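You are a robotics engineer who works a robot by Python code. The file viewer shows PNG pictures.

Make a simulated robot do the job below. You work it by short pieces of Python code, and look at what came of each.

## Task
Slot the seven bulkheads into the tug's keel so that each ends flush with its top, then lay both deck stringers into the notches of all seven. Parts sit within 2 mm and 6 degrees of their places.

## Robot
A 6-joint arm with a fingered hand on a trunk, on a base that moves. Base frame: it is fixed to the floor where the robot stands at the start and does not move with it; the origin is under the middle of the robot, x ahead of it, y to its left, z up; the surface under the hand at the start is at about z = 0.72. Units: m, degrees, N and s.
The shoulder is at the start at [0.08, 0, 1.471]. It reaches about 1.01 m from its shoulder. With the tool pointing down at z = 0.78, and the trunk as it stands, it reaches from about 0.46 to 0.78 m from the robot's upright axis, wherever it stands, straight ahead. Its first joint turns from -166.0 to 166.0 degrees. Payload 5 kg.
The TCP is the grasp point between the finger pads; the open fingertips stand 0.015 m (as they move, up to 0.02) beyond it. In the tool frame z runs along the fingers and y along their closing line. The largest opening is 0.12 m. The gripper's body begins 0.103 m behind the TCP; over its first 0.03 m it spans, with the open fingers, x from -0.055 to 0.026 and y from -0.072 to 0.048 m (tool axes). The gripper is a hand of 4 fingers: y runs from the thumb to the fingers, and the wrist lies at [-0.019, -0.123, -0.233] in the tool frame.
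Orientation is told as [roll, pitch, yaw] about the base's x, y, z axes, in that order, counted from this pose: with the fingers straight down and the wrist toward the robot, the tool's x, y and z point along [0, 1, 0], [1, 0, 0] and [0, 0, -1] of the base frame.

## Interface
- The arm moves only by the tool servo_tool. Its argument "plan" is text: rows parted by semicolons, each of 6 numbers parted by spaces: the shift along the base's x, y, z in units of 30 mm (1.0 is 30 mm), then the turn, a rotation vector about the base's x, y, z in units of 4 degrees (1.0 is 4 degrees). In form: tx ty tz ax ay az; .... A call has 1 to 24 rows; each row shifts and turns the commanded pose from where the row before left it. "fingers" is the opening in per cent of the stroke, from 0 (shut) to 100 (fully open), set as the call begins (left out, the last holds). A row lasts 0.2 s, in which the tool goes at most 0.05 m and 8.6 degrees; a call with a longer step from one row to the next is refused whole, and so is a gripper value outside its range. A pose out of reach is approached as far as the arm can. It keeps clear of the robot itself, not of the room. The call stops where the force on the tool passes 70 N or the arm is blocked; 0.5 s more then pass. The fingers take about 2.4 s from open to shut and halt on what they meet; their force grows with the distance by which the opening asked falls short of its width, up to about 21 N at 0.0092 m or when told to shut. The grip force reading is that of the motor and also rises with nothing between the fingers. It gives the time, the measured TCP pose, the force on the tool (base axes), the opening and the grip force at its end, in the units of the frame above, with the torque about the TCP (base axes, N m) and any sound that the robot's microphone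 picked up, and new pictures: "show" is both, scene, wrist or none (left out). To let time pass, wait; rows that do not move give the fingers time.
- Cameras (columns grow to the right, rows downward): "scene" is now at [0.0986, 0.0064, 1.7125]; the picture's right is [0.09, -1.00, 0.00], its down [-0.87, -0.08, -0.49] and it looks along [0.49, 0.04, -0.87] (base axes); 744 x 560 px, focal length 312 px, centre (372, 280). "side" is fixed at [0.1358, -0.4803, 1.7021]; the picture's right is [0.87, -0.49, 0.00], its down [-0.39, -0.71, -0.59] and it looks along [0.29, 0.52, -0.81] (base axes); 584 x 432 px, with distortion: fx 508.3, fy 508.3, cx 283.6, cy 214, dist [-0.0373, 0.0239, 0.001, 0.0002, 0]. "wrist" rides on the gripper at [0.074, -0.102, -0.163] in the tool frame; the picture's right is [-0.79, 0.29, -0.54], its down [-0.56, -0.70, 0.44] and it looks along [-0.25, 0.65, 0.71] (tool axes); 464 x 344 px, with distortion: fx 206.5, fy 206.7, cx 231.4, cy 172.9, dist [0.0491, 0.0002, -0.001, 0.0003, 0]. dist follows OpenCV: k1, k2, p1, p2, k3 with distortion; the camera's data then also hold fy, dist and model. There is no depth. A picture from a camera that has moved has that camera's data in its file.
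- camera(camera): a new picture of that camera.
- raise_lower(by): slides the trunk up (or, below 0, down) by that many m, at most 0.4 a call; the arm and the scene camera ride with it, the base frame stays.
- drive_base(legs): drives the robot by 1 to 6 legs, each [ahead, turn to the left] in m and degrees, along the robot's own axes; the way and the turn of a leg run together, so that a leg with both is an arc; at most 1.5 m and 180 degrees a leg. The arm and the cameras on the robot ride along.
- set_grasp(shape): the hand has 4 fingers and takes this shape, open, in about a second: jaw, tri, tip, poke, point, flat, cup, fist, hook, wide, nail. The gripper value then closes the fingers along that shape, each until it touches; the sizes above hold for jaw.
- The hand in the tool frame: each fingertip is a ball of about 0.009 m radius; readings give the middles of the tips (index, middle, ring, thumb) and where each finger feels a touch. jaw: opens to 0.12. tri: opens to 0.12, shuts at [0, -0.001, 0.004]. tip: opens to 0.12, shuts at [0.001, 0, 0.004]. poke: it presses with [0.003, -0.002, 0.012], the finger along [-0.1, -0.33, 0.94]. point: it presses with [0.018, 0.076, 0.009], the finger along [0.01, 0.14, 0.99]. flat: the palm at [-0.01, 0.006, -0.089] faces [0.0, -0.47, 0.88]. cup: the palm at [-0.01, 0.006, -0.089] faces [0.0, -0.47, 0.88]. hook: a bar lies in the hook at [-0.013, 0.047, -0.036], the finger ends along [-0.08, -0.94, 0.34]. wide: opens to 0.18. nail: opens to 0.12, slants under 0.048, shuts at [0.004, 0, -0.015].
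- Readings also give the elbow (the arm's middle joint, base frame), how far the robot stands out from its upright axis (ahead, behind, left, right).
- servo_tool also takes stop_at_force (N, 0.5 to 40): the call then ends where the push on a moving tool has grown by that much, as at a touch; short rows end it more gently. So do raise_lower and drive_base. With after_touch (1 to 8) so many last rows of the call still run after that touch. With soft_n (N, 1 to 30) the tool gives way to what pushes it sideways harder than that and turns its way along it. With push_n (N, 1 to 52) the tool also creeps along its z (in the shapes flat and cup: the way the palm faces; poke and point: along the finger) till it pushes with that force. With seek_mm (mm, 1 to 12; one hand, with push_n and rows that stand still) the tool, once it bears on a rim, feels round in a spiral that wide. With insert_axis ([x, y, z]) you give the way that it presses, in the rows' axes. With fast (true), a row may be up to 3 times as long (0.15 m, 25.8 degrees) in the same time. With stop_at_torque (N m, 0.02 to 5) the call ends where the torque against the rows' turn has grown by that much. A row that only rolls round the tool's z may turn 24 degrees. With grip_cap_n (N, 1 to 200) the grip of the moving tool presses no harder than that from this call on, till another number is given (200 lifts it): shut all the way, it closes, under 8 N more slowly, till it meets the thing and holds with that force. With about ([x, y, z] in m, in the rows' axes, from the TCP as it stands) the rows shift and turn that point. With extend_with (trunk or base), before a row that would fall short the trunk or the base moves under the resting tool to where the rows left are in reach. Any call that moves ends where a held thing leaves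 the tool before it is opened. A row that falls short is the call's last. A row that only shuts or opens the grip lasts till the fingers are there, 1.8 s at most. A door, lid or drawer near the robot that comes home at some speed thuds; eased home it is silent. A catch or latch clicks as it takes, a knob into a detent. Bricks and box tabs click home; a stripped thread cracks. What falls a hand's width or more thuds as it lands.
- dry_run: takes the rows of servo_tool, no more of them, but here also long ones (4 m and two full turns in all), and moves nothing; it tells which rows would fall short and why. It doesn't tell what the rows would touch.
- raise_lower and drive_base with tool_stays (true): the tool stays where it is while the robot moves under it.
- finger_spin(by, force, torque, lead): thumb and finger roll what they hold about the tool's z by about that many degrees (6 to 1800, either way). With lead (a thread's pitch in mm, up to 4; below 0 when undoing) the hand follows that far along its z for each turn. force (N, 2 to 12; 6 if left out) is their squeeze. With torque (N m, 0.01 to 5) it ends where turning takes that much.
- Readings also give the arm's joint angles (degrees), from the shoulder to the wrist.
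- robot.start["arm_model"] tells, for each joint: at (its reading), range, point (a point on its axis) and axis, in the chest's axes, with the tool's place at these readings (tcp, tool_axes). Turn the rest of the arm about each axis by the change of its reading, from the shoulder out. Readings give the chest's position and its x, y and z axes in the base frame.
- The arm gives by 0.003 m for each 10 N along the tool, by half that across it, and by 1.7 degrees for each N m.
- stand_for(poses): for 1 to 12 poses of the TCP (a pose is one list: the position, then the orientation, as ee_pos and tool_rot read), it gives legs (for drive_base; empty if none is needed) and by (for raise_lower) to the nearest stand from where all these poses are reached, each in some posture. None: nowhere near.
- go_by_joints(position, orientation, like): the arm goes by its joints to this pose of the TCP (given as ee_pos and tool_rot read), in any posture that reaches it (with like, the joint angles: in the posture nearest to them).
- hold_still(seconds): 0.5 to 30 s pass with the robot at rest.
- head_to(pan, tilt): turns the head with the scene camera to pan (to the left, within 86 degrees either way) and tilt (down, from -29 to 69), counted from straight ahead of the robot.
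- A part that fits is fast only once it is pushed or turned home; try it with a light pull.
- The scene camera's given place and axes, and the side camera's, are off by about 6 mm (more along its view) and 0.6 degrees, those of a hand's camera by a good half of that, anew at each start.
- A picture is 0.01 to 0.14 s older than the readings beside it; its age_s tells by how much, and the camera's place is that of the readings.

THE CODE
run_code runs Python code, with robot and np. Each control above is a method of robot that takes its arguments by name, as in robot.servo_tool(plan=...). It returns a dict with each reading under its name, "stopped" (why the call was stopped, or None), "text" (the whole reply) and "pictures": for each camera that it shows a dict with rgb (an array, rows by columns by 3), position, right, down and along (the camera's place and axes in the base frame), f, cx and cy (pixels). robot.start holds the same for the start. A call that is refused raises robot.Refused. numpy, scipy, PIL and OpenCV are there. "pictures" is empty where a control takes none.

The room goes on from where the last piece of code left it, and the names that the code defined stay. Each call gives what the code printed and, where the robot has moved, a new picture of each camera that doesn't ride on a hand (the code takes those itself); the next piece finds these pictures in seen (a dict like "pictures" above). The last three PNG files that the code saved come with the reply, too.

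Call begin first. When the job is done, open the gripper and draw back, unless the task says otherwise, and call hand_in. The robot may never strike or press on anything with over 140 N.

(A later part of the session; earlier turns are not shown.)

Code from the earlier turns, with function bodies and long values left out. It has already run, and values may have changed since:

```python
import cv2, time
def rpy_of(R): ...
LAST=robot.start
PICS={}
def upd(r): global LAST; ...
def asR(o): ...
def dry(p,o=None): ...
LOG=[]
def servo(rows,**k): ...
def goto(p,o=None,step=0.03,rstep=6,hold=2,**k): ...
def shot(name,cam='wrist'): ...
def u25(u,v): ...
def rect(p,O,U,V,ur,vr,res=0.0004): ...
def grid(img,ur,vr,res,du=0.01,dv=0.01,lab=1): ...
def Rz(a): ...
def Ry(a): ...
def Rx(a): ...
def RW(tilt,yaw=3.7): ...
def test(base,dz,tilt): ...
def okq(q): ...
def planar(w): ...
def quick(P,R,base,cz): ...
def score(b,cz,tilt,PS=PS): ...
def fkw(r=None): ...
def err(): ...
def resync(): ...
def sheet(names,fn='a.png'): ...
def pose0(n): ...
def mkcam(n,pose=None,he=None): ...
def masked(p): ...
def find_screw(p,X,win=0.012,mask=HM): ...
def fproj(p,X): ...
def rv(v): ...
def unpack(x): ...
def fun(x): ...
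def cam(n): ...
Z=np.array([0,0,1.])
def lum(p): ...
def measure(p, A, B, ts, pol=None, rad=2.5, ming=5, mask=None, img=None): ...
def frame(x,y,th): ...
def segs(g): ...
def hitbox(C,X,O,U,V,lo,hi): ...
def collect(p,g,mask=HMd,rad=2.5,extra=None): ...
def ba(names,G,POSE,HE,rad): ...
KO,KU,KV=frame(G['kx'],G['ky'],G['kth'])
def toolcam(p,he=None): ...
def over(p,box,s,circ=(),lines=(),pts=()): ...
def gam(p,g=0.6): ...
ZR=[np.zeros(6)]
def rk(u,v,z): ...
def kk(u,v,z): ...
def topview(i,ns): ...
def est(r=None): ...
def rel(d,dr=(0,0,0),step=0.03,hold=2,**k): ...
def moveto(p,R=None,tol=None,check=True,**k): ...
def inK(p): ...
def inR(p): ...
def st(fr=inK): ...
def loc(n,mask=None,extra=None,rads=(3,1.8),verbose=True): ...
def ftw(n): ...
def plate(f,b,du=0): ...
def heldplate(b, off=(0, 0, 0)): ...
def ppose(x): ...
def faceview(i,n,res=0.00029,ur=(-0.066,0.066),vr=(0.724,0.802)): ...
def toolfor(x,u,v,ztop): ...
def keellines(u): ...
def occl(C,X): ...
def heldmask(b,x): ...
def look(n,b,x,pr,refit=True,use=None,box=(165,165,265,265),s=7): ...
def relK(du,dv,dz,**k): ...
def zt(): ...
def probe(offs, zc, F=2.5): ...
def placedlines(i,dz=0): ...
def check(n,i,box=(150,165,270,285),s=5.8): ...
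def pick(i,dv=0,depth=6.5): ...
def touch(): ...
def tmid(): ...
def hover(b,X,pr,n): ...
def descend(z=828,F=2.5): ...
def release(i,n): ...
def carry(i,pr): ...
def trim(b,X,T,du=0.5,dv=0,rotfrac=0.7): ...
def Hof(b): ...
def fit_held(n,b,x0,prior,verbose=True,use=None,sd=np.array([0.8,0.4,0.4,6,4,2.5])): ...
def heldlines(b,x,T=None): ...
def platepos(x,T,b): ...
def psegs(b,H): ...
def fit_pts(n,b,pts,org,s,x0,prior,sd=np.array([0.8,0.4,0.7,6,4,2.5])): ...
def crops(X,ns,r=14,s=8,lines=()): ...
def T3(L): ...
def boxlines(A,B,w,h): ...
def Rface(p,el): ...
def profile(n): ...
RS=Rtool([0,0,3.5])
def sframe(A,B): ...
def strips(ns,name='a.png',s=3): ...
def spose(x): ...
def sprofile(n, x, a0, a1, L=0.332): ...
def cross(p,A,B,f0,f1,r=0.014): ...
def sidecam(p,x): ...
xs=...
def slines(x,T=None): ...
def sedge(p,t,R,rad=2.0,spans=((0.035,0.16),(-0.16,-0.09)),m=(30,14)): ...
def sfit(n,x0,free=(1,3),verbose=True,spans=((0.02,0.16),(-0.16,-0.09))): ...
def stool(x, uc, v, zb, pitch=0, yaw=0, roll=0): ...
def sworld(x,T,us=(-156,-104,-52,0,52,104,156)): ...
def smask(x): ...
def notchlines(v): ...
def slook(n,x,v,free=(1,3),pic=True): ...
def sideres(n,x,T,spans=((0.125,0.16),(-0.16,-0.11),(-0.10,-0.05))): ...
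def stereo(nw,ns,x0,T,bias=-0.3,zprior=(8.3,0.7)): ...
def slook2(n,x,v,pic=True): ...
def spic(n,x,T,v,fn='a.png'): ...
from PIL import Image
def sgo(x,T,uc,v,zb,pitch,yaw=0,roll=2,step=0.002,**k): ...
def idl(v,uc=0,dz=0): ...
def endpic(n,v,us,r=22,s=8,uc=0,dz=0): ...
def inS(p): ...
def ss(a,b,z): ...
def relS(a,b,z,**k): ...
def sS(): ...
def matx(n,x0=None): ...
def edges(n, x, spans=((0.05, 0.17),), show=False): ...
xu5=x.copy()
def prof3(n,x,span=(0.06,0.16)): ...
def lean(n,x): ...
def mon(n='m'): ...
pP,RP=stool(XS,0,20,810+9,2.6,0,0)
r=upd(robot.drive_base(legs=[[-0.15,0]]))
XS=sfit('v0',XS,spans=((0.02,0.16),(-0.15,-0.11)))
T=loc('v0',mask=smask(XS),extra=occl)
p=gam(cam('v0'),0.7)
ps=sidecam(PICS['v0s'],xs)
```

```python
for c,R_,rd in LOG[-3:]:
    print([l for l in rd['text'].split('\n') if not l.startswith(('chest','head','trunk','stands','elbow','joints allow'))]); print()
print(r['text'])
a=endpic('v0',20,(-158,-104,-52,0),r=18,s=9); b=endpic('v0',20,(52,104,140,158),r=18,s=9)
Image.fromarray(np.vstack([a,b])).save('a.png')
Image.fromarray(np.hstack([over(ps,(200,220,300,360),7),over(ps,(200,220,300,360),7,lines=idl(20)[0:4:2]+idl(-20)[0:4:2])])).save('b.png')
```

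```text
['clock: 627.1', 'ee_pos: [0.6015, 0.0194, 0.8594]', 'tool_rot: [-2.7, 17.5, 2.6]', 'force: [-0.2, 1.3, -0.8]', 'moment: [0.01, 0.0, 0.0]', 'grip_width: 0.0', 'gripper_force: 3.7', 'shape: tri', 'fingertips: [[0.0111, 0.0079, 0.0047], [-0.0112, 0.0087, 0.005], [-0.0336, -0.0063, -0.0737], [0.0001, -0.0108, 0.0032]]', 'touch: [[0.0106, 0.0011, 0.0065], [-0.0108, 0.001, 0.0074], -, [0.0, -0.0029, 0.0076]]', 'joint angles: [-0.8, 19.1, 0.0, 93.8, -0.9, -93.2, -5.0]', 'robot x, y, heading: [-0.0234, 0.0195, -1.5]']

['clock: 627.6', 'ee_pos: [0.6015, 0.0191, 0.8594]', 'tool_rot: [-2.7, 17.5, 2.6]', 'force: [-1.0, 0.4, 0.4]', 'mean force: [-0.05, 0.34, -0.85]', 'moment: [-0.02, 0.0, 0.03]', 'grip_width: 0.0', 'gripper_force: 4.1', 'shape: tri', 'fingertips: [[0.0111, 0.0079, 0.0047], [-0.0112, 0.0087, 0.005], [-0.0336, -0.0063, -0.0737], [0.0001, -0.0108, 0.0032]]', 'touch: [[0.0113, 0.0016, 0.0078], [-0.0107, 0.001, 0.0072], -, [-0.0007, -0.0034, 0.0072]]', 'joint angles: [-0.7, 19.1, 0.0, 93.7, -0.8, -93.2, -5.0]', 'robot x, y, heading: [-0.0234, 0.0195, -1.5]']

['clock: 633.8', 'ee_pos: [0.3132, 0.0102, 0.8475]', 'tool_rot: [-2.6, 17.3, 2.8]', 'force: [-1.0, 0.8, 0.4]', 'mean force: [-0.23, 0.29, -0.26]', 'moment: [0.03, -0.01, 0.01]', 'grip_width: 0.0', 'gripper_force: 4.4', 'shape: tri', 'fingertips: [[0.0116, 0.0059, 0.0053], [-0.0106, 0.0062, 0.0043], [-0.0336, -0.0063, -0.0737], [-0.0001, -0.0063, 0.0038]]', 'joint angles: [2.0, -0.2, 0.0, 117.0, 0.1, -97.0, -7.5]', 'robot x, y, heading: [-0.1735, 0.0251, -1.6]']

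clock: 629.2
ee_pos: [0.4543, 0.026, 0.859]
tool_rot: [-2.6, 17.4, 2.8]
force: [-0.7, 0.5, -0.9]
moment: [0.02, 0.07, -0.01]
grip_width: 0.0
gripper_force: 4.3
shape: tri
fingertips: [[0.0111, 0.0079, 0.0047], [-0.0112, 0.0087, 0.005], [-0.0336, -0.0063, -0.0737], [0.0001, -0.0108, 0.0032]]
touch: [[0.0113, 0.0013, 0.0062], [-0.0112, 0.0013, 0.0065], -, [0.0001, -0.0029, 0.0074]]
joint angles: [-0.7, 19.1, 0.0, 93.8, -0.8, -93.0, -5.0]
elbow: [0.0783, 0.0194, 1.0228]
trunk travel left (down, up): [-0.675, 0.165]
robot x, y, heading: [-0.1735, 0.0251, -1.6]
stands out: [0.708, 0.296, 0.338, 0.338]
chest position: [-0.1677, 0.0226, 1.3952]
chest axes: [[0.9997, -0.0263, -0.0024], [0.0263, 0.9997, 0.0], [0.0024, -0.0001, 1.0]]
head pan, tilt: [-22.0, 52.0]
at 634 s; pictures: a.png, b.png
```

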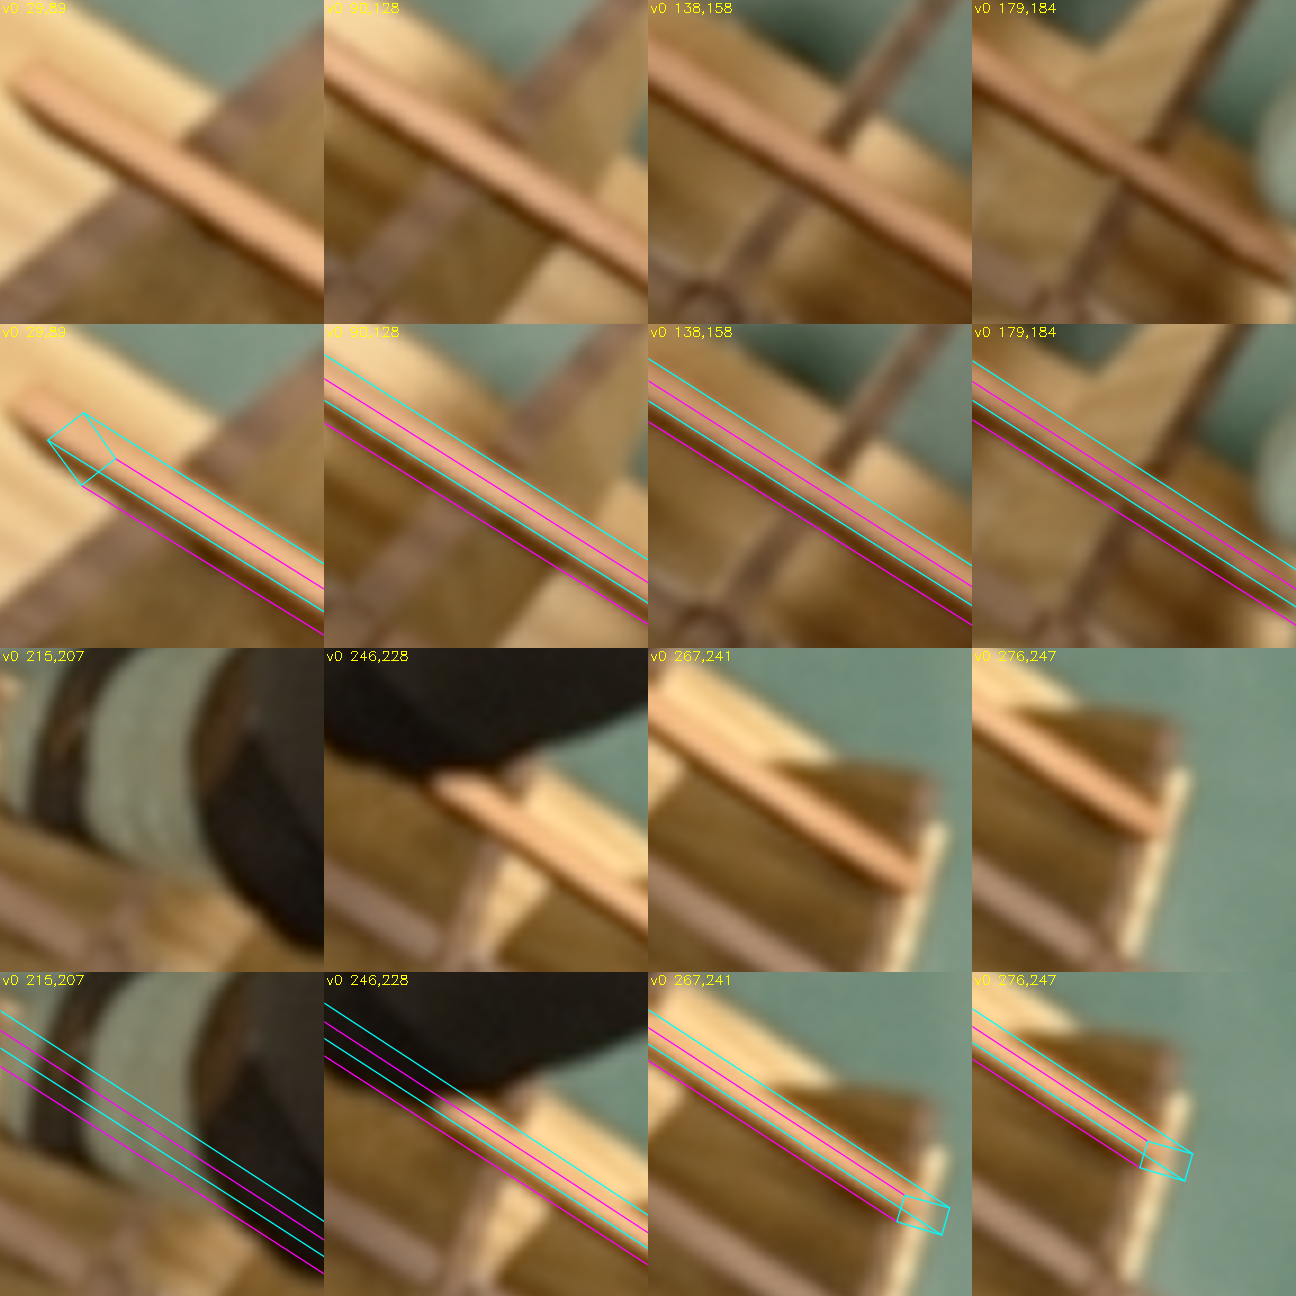

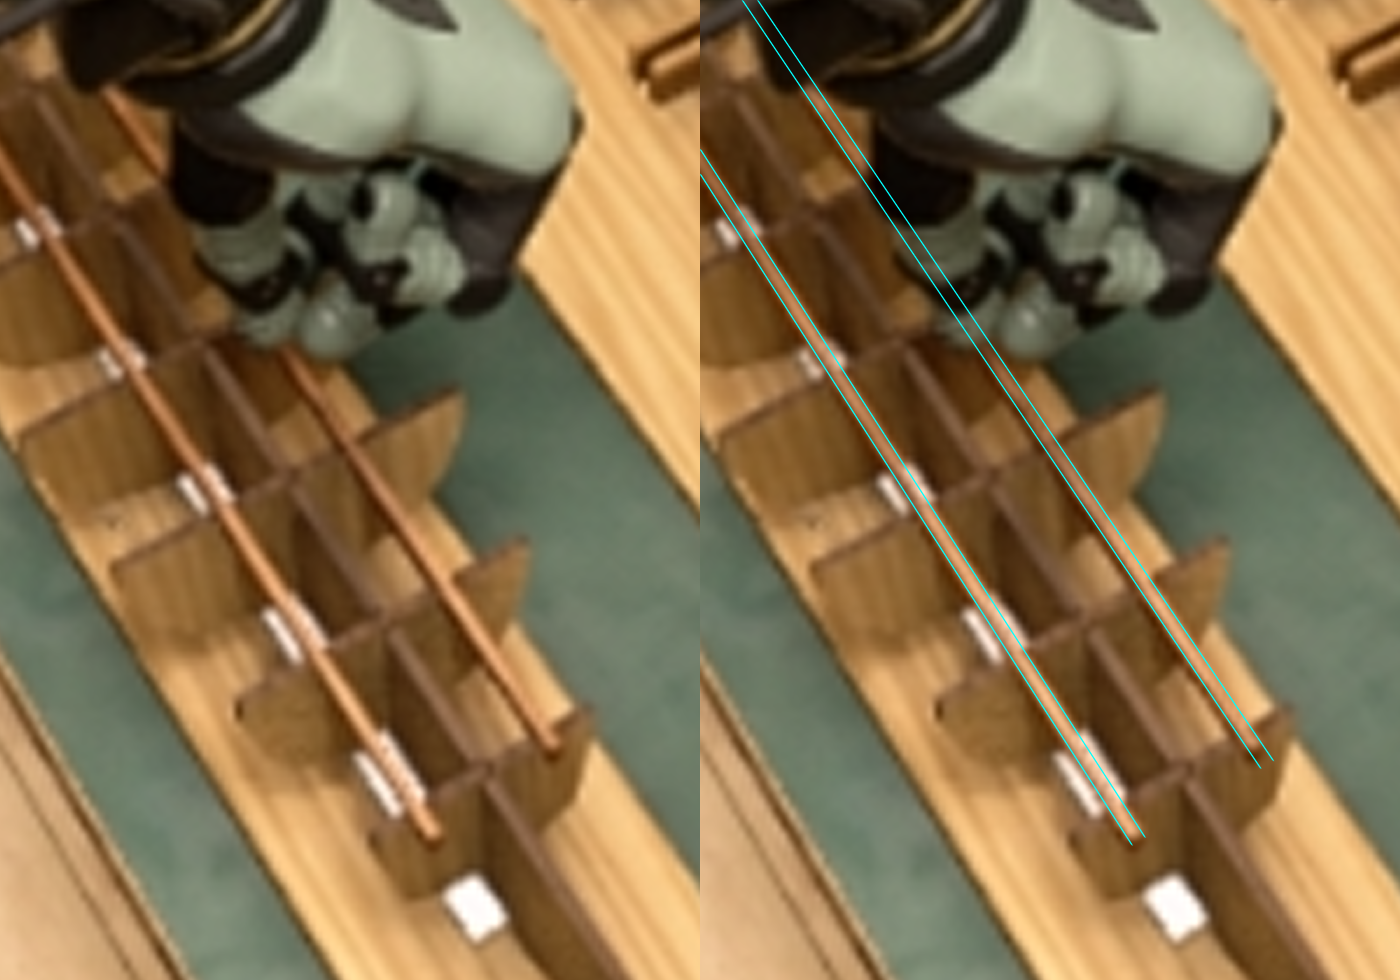

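```python
relK(0,0,15,step=0.008,hold=0)
moveto(kk(0,10,858),RS,step=0.01,hold=4,fingers=8); st()
shot('v1'); loc('v1',extra=occl)
a=endpic('v1',20,(-160,-104,-52,0),r=18,s=9,uc=-4)
moveto(kk(195,10,858),RS,step=0.02,hold=5); st()
shot('v2'); loc('v2',extra=occl)
b=endpic('v2',20,(0,52,104,156),r=18,s=9,uc=-4)
Image.fromarray(np.vstack([a,b])).save('a.png')
Image.fromarray(np.vstack([over(gam(cam(n),0.8),(0,60,260,220),5) for n in ('v1','v2')])[:1500]).save('b.png')
```

```text
uvz [  0.1  10.9 857.2] rot [ 0.19 -0.08 89.72] F [0.16, -0.11, 0.0] M [0.0, 0.02, 0.02] w 0.0071 gf 0.1 stop None
loc v1 72 mad 0.10 [ 0.66  0.78 -0.33  0.   -0.03  0.01] sd [0.14 0.27 0.27]
uvz [194.6  10.5 858.7] rot [-0.47  0.06 90.28] F [-0.06, -0.33, -0.05] M [0.02, 0.02, 0.01] w 0.0072 gf 0.2 stop None
loc v2 81 mad 0.16 [ 0.14  0.72 -0.21  0.02 -0.02  0.01] sd [0.16 0.27 0.33]
at 639 s; pictures: scene, side, a.png, b.png
```

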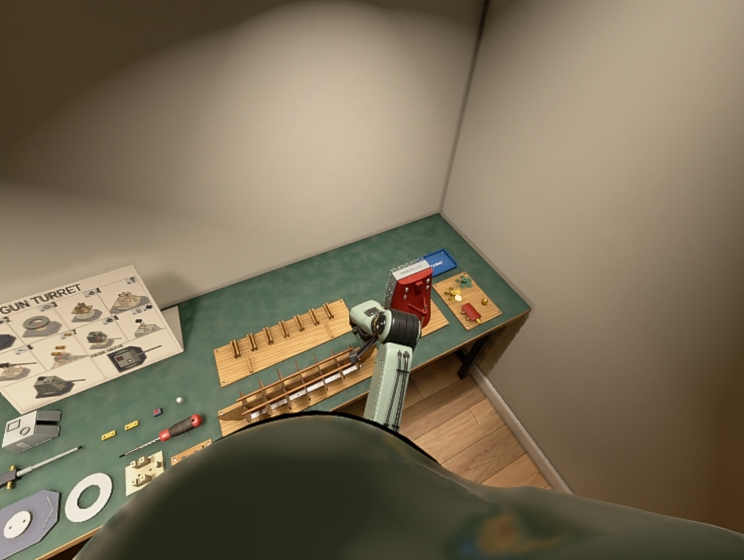

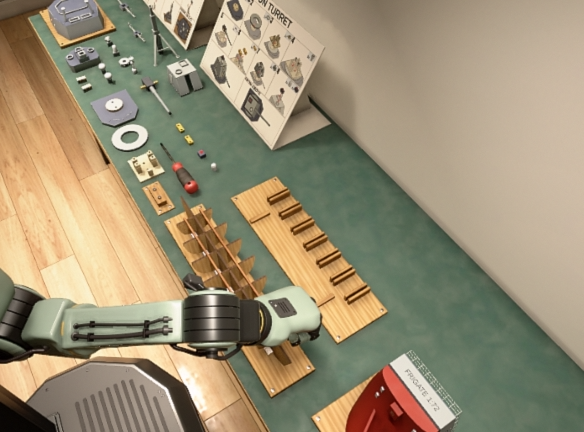

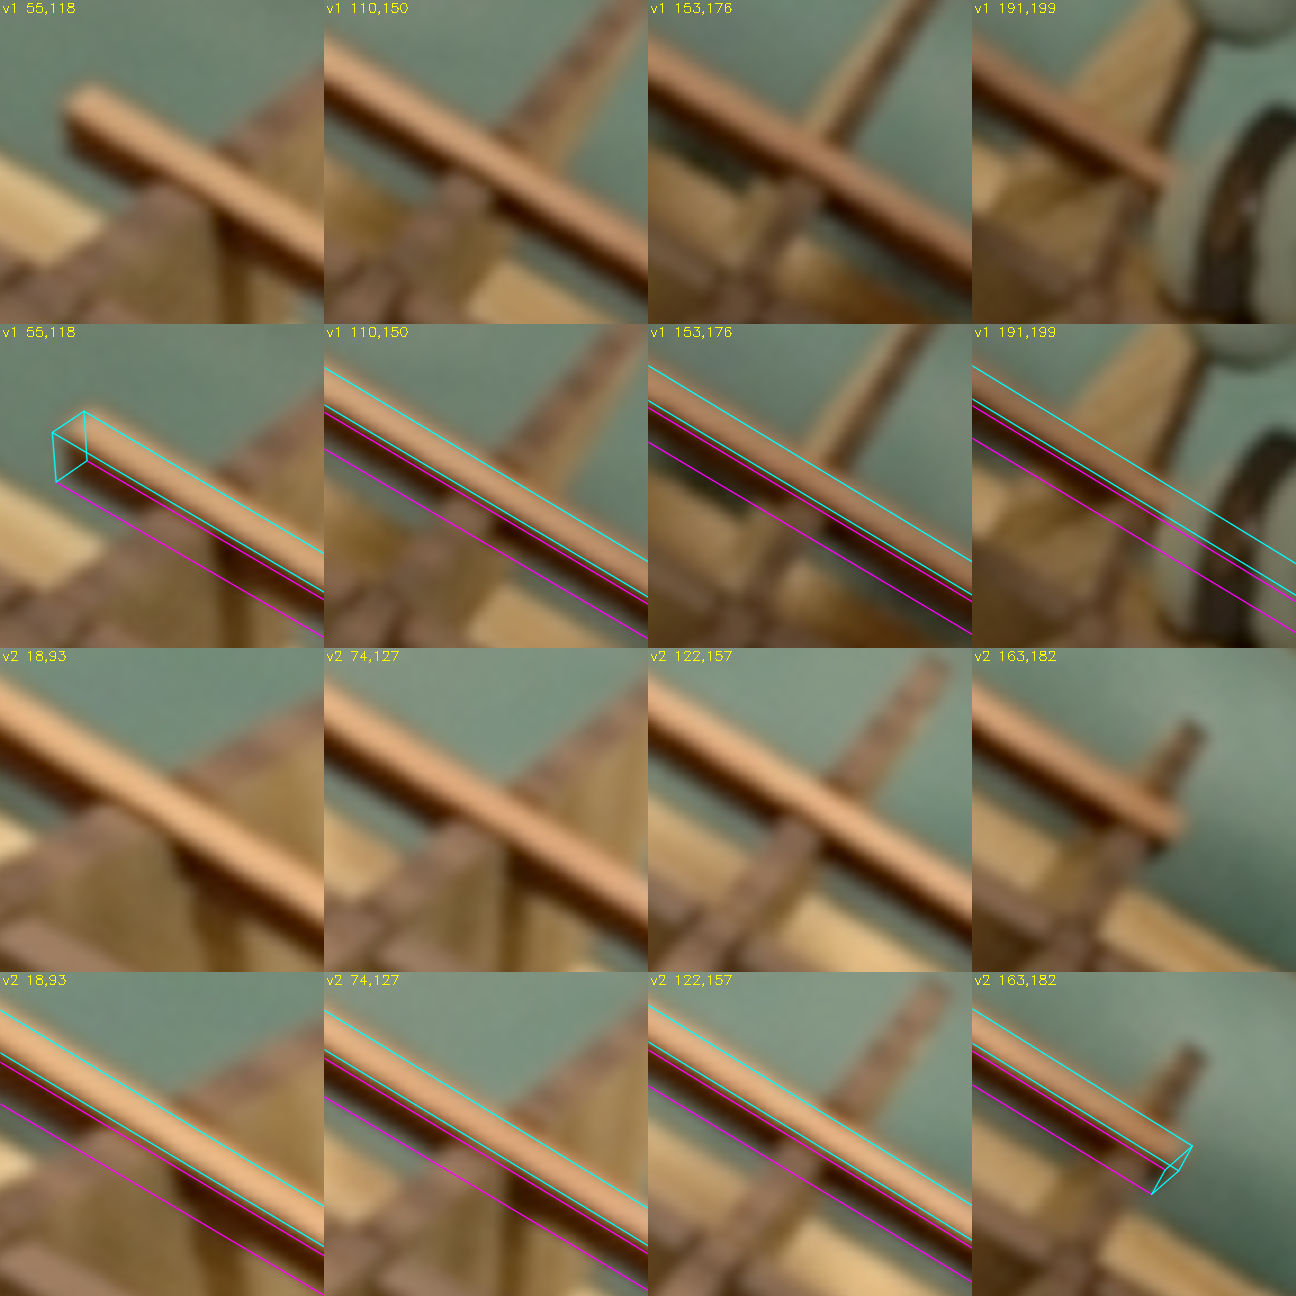

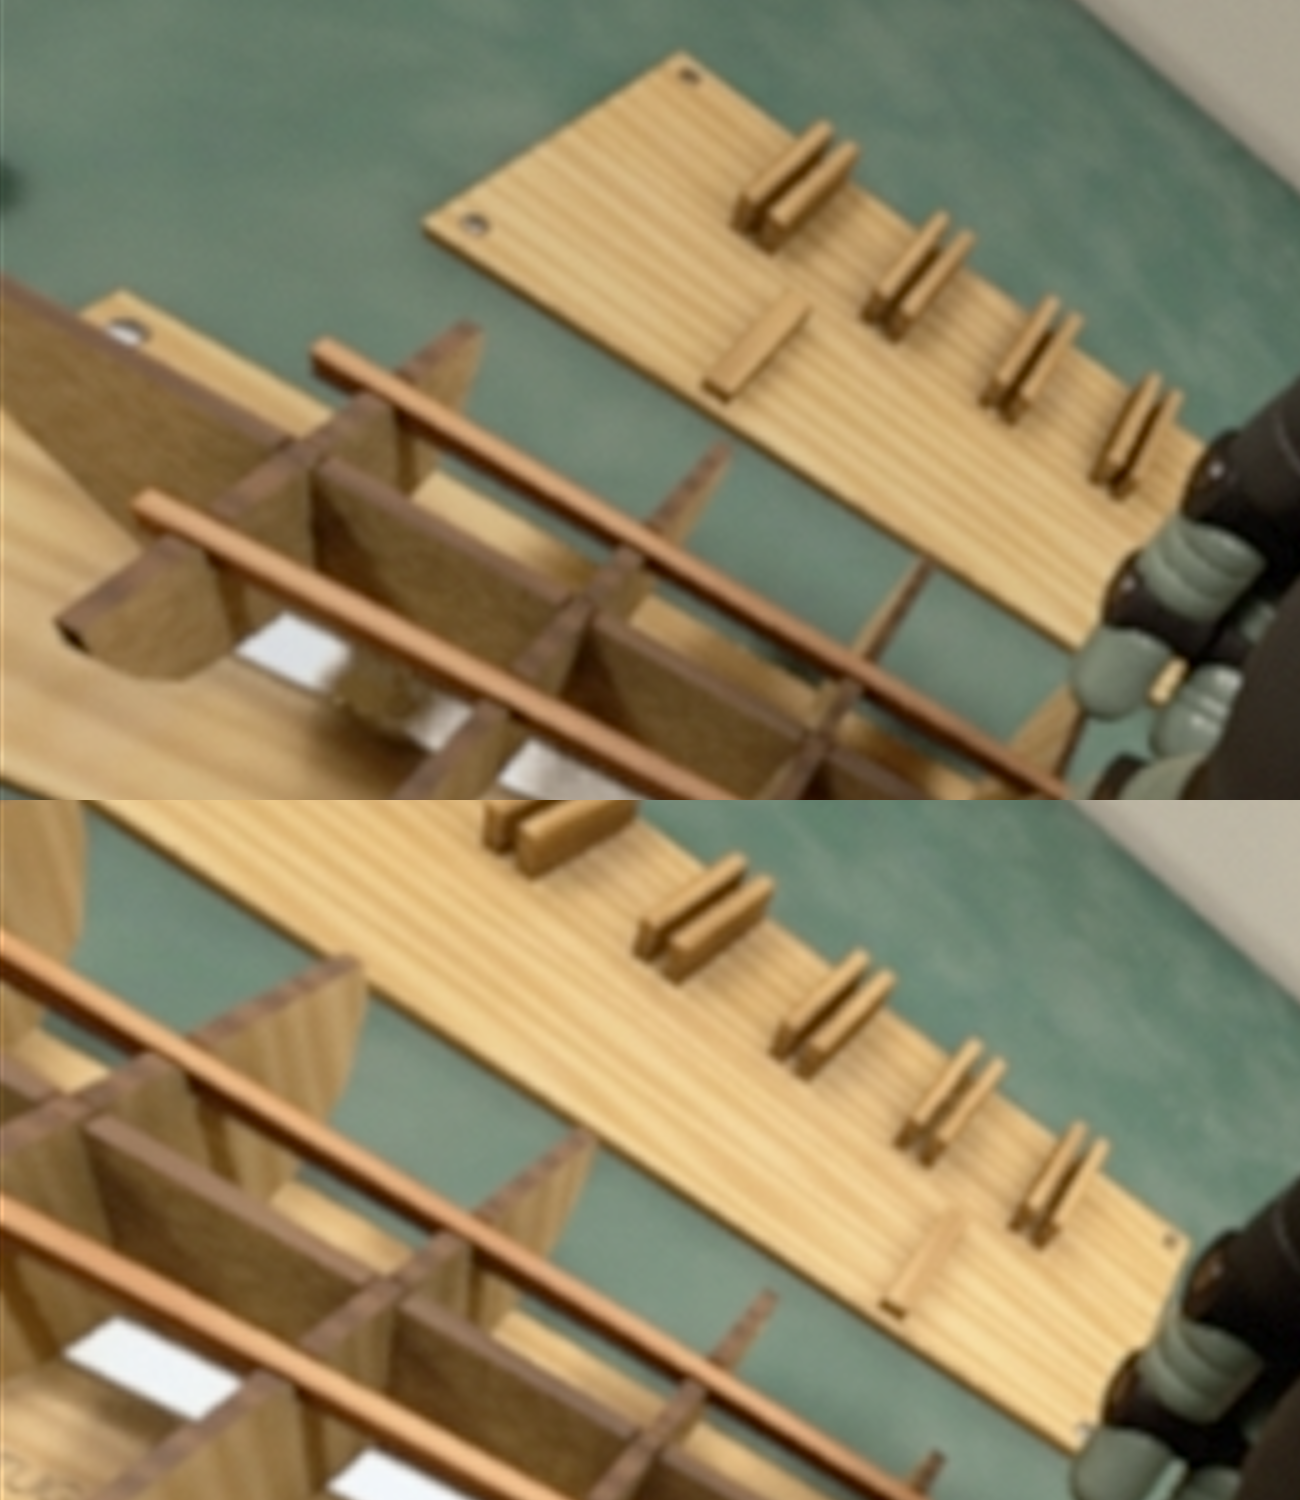

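```python
def endu(n,v,sg,z=810.4):
    p=cam(n); im=rect(p,kk(0,v,z),KU*sg,KV,(0.159,0.178),(-0.0009,0.0009),0.0002).astype(float); pf=im.mean(0); u=159+np.arange(len(pf))*0.2
    sc=pf[:,0]; g=np.gradient(cv2.GaussianBlur(sc[:,None],(1,5),0)[:,0]); k=np.argmin(g[2:-2])+2
    d=(g[k-1]-g[k+1])/(2*(g[k-1]-2*g[k]+g[k+1])); return sg*(u[k]+0.2*d)
for v in (-20,20):
    a,b=endu('v1',v,-1),endu('v2',v,1); print(v,'A %.2f B %.2f centre %.2f len %.1f'%(a,b,(a+b)/2,b-a))
print('%.2f %.2f'%(endu('t9',-20,-1),endu('t11',-20,1)))
moveto(kk(100,20,890),RS,step=0.02,hold=0)
moveto(kk(-190,20,890),RS,step=0.025,hold=2)
r=upd(robot.set_grasp(shape='poke')); print(r['text']); resync()
shot('w0'); Image.fromarray(gam(PICS['w0'],0.8)['rgb']).resize((1392,1032),Image.LANCZOS).save('a.png')
```

```text
-20 A -165.16 B 165.28 centre 0.06 len 330.4
20 A -169.45 B 160.86 centre -4.29 len 330.3
-165.11 165.82
clock: 645.5
ee_pos: [0.2995, 0.2209, 0.8912]
tool_rot: [0.0, 0.1, 3.5]
force: [0.3, -0.4, 0.6]
moment: [-0.03, -0.02, 0.0]
grip_width: 0.0
gripper_force: 0.2
shape: poke
fingertips: [[0.0032, 0.0087, 0.0062], [-0.0116, -0.0045, -0.0493], [-0.0329, -0.0082, -0.0577], [0.0129, 0.0003, -0.0459]]
joint angles: [-34.1, -4.3, 0.0, 124.6, -16.9, -87.1, 24.9]
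elbow: [-0.086, 0.0262, 0.9872]
trunk travel left (down, up): [-0.675, 0.165]
robot x, y, heading: [-0.1735, 0.0251, -1.6]
stands out: [0.521, 0.296, 0.338, 0.338]
chest position: [-0.1724, 0.0228, 1.395]
chest axes: [[0.9996, -0.0265, 0.0001], [0.0265, 0.9996, 0.0], [-0.0001, 0.0, 1.0]]
head pan, tilt: [-22.0, 52.0]
at 646 s; pictures: scene, side, a.png
```

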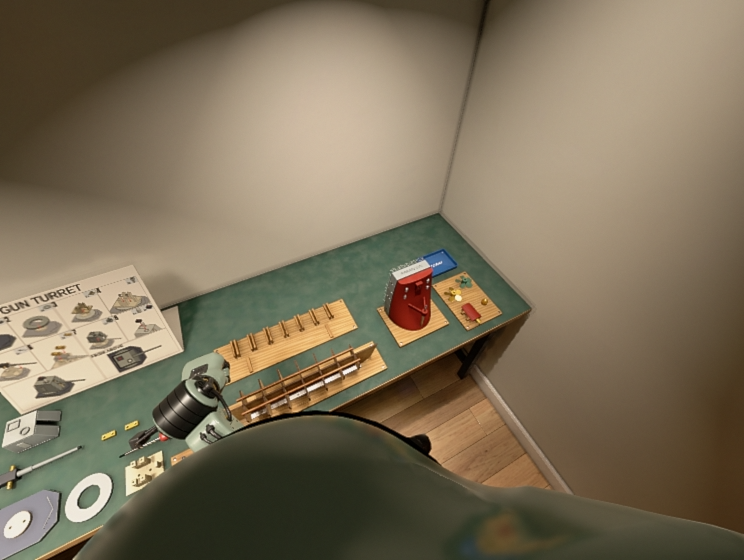

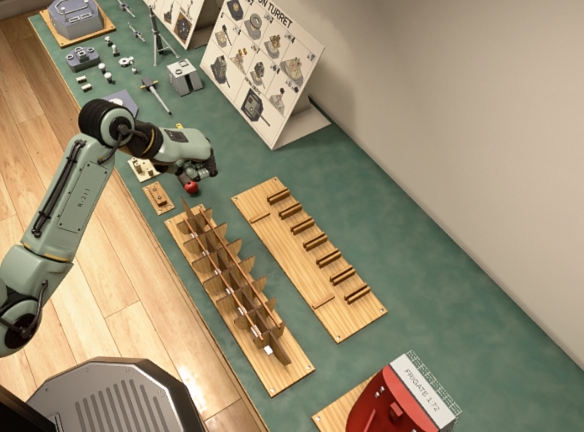

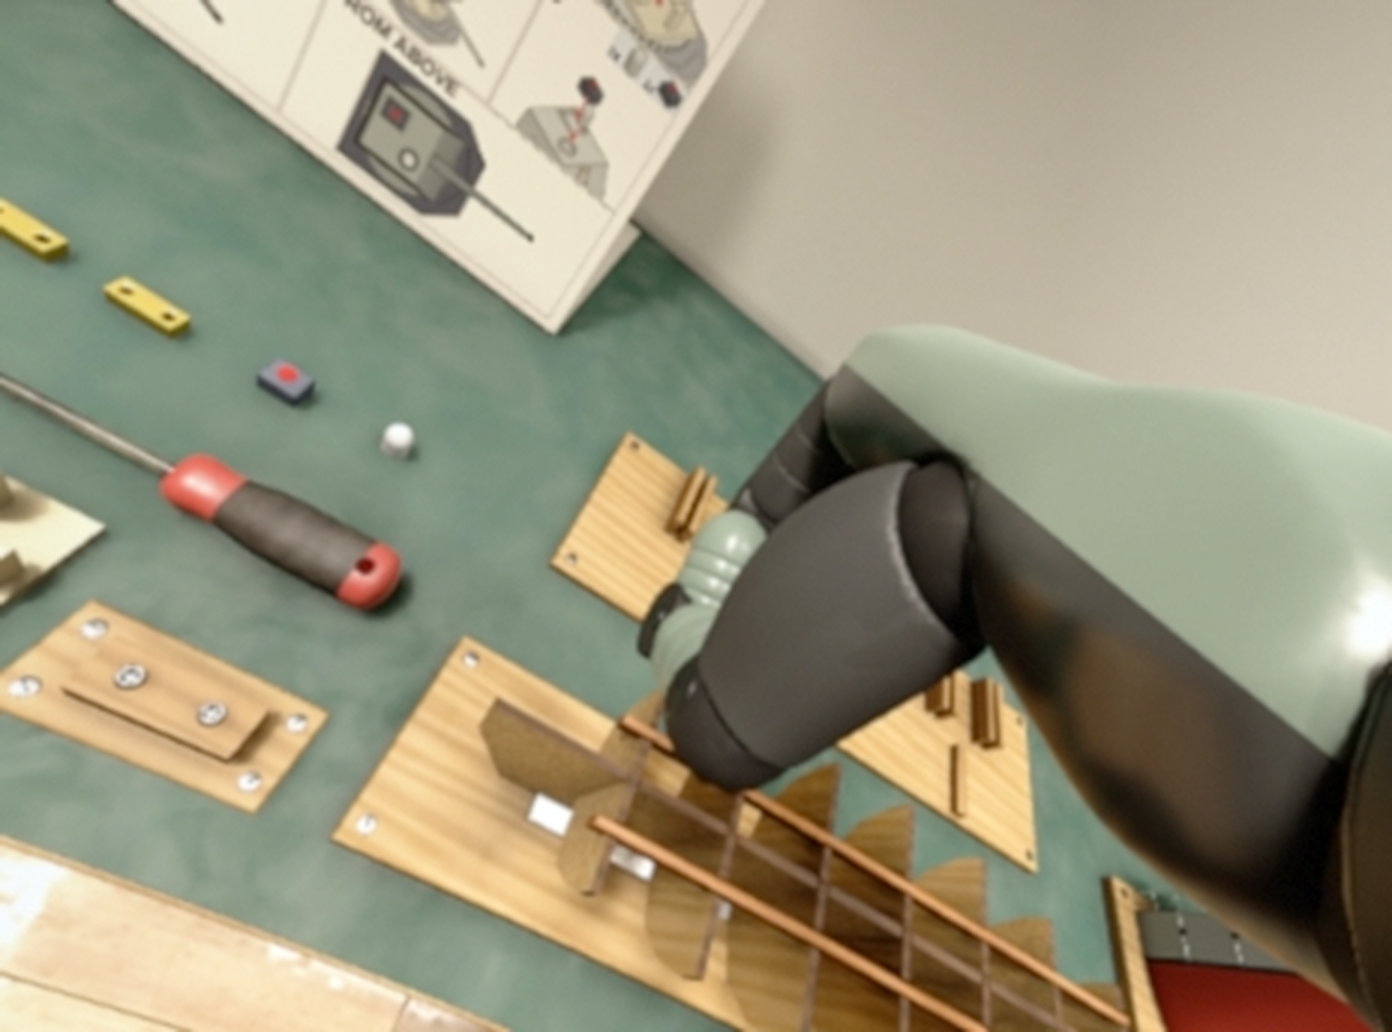

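```python
servo(ZR*6); print(LAST['fingertips'],LAST['grip_width'])
tip=np.array(LAST['fingertips'][0])
def tipw(): p,R=est(); return inK(p+R@np.array(LAST['fingertips'][0]))
tg=kk(-186,20,825)-RS@tip
moveto(tg,RS,step=0.01,hold=3); st(); print(tipw())
shot('w1'); shot('w1s','side'); T=loc('w1',extra=occl)
ps=sidecam(PICS['w1s'],xs); c=T[0]+T[1]@tip
Image.fromarray(np.hstack([over(gam(cam('w1'),0.7),(170,170,270,270),7,circ=[(c,0.009,(255,0,0))]),over(gam(ps,0.8),(160,160,240,240),8.75,circ=[(c,0.009,(255,0,0))])])).save('a.png')
```

```text
[[0.004, 0.0019, 0.0035], [-0.0124, -0.0048, -0.0552], [-0.0335, -0.0081, -0.0651], [0.0082, -0.0031, -0.0489]] 0.0
uvz [-183.9   17.5  828.3] rot [ 0.1   0.03 90.05] F [0.11, -0.17, 0.09] M [0.0, -0.02, -0.03] w 0.0 gf 0.0 stop None
[-187.8616   19.4032  824.838 ]
loc w1 50 mad 0.11 [ 0.57  1.39 -0.43  0.    0.01 -0.03] sd [0.17 0.14 0.47]
at 649 s; pictures: scene, side, a.png
```

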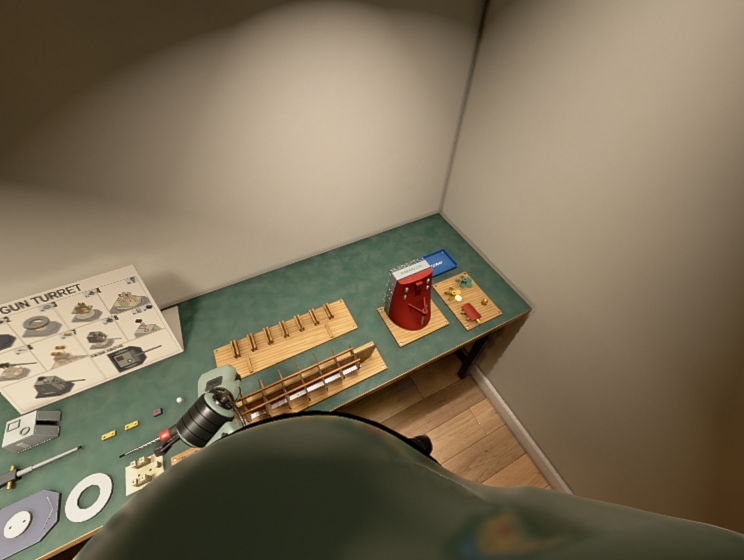

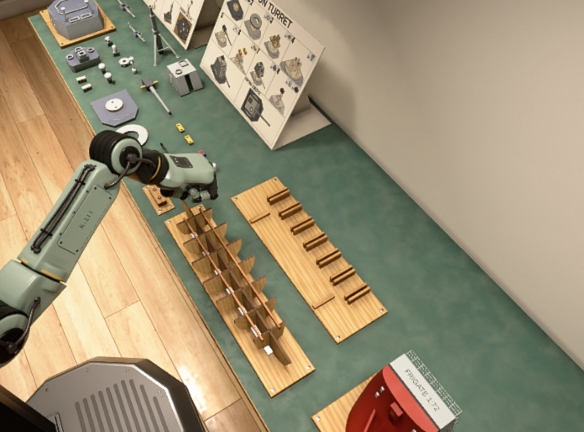

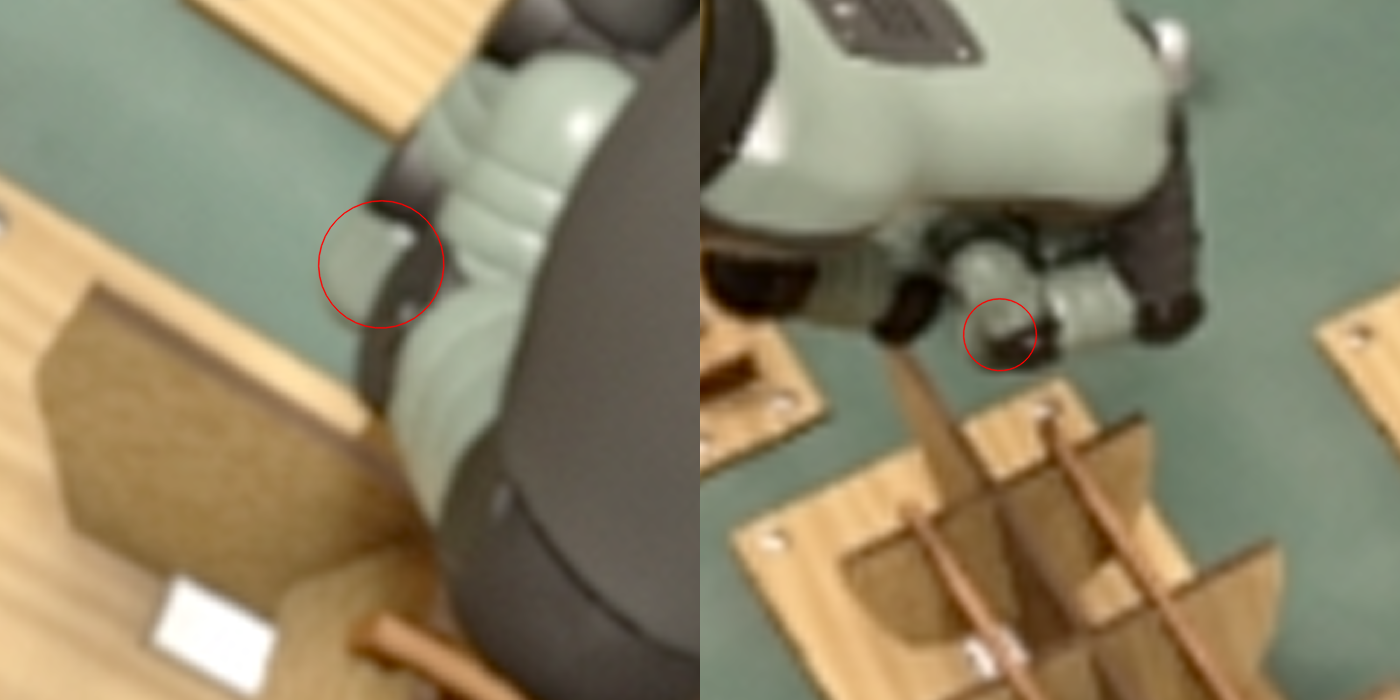

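```python
def sideprof(n):
    ps=sidecam(PICS[n],xs); im=rect(ps,kk(0,20,810.4),KU,KV,(0.148,0.180),(-0.0009,0.0009),0.0002).astype(float); pf=im.mean(0)[:,0]; u=148+np.arange(len(pf))*0.2
    g=np.gradient(cv2.GaussianBlur(pf[:,None],(1,9),0)[:,0]); k=np.argmin(g[5:-5])+5; w=np.clip(-g+0.5*g[k],0,None)*(np.abs(u-u[k])<3); return (w*u).sum()/w.sum()
b0=sideprof('w1s'); print('B ref',b0)
relK(3,0,-18,step=0.003,hold=3,stop_at_force=3); st(); print(tipw())
shot('w2'); shot('w2s','side'); T=loc('w2',extra=occl); print('tip',inK(T[0]+T[1]@tip),'B',sideprof('w2s')-b0)
relK(6.5,0,0,step=0.001,hold=3,stop_at_force=3); st()
shot('w3'); shot('w3s','side'); T=loc('w3',extra=occl); print('tip',inK(T[0]+T[1]@tip),'B',sideprof('w3s')-b0)
```

```text
B ref 160.34322130810094
uvz [-181.1   17.2  810.1] rot [ 0.19 -0.06 89.96] F [-0.21, -0.27, -0.14] M [-0.02, 0.03, 0.02] w 0.0 gf 0.1 stop None
[-185.1593   19.1394  806.6282]
loc w2 47 mad 0.07 [ 0.86  1.73 -0.3  -0.01  0.01  0.  ] sd [0.16 0.13 0.5 ]
tip [-186.83     20.1058  806.3312] B -0.050916620346640684
uvz [-174.7   17.3  810.1] rot [ 0.16 -0.03 90.02] F [-0.16, 0.16, -0.18] M [0.03, 0.01, 0.01] w 0.0 gf 0.0 stop None
loc w3 49 mad 0.09 [ 1.07  1.56 -0.59 -0.    0.01 -0.02] sd [0.16 0.12 0.45]
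tip [-180.2146   20.3275  806.0156] B -0.046940305783380154
at 653 s; pictures: scene, side
```

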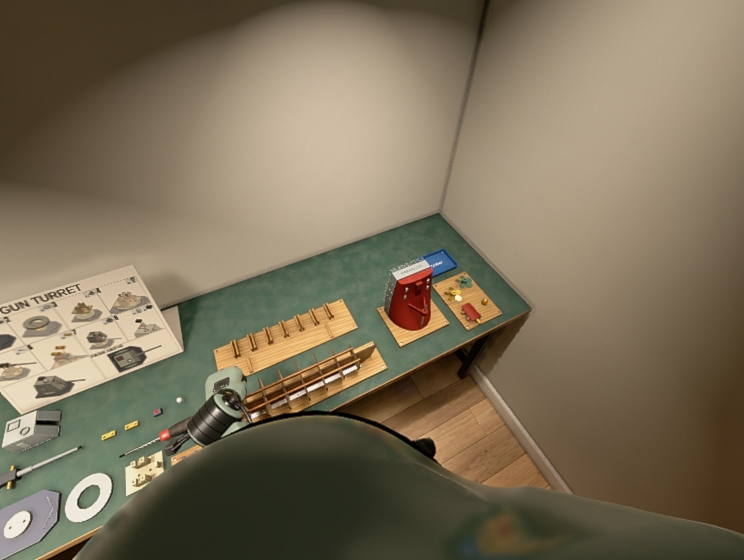

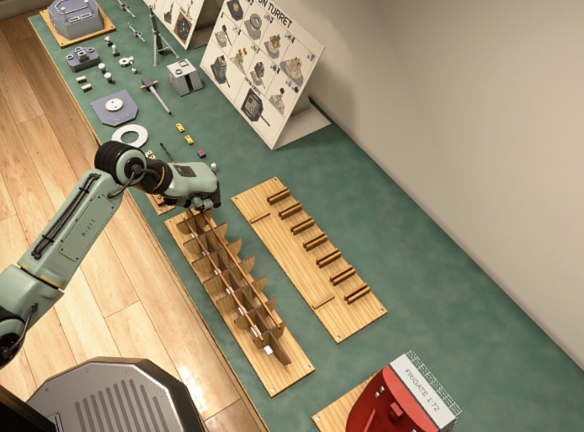

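```python
for i in range(9):
    relK(1.0,0,0,step=0.0005,hold=3,stop_at_force=3)
    shot('w4'); shot('w4s','side'); T=loc('w4',extra=occl,verbose=False); d=sideprof('w4s')-b0
    print('tip',inK(T[0]+T[1]@tip).round(1),'B %.2f'%d,LAST.get('mean force'),[l for l in LAST['text'].split('\n') if l.startswith(('touch','sound'))])
    if d>3.0 or LAST['stopped']: break
```

```text
tip [-179.4   19.9  806. ] B -0.02 [0.07, 0.51, 0.27] []
tip [-178.4   19.4  805.9] B 0.53 [-0.29, 0.1, -0.09] []
tip [-177.2   19.8  805.8] B 2.08 [0.09, 0.31, 0.65] []
tip [-175.8   20.3  806.6] B 3.54 [0.28, -0.3, 0.11] []
at 658 s; pictures: scene, side
```

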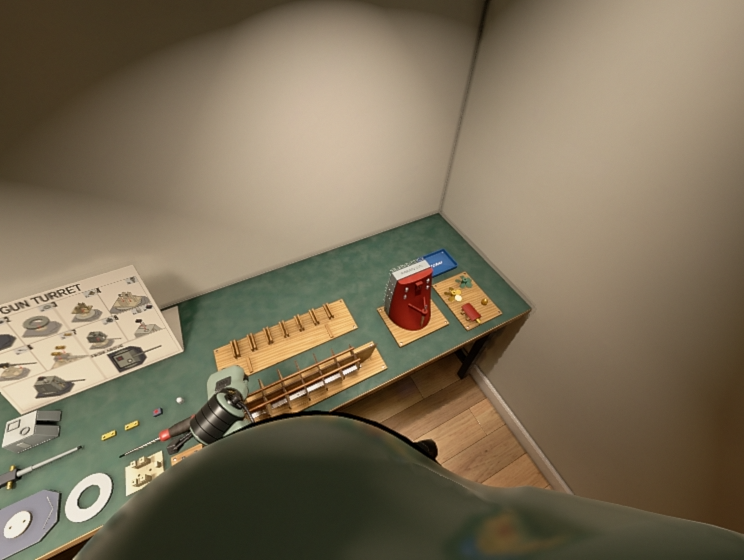

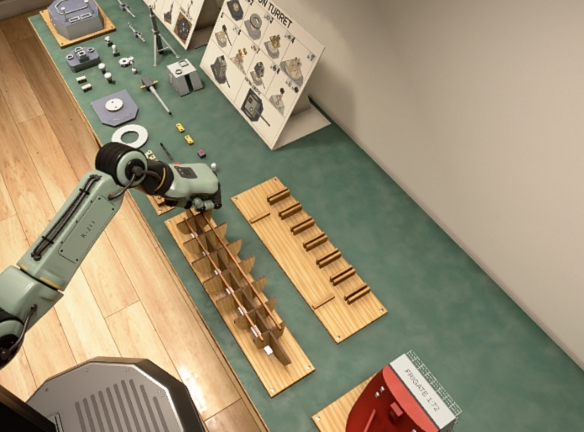

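```python
relK(0.8,0,0,step=0.0004,hold=3,stop_at_force=3)
shot('w4'); shot('w4s','side'); T=loc('w4',extra=occl,verbose=False); print('tip',inK(T[0]+T[1]@tip).round(1),'B %.2f'%(sideprof('w4s')-b0))
relK(-8,0,0,step=0.002,hold=1); relK(0,0,50,step=0.01,hold=0)
moveto(kk(0,10,858),RS,step=0.02,hold=5); st()
shot('x1'); loc('x1',extra=occl)
moveto(kk(195,10,858),RS,step=0.02,hold=5); st()
shot('x2'); loc('x2',extra=occl)
for v in (-20,20):
    a,b=endu('x1',v,-1),endu('x2',v,1); print(v,'A %.2f B %.2f centre %.2f len %.1f'%(a,b,(a+b)/2,b-a))
Image.fromarray(over(gam(cam('x1'),0.8),(0,100,240,260),5.5)).save('a.png')
Image.fromarray(over(gam(cam('x2'),0.8),(0,90,240,250),5.5)).save('b.png')
```

```text
tip [-175.1   19.9  806.4] B 4.46
uvz [ -1.2   8.5 858.7] rot [ 0.16 -0.04 90.04] F [-0.35, -0.17, 0.11] M [-0.03, 0.01, 0.03] w 0.0 gf 0.1 stop None
loc x1 74 mad 0.10 [ 0.72  0.84 -0.82  0.   -0.02  0.  ] sd [0.13 0.27 0.27]
uvz [195.1   9.4 856.4] rot [-0.28 -0.06 90.21] F [0.06, -0.32, -0.12] M [-0.03, 0.0, 0.03] w 0.0 gf 0.0 stop None
loc x2 85 mad 0.10 [ 0.89  0.18 -0.26  0.02 -0.04 -0.02] sd [0.17 0.23 0.33]
-20 A -165.03 B 165.75 centre 0.36 len 330.8
20 A -165.30 B 164.59 centre -0.35 len 329.9
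at 668 s; pictures: scene, side, a.png, b.png
```

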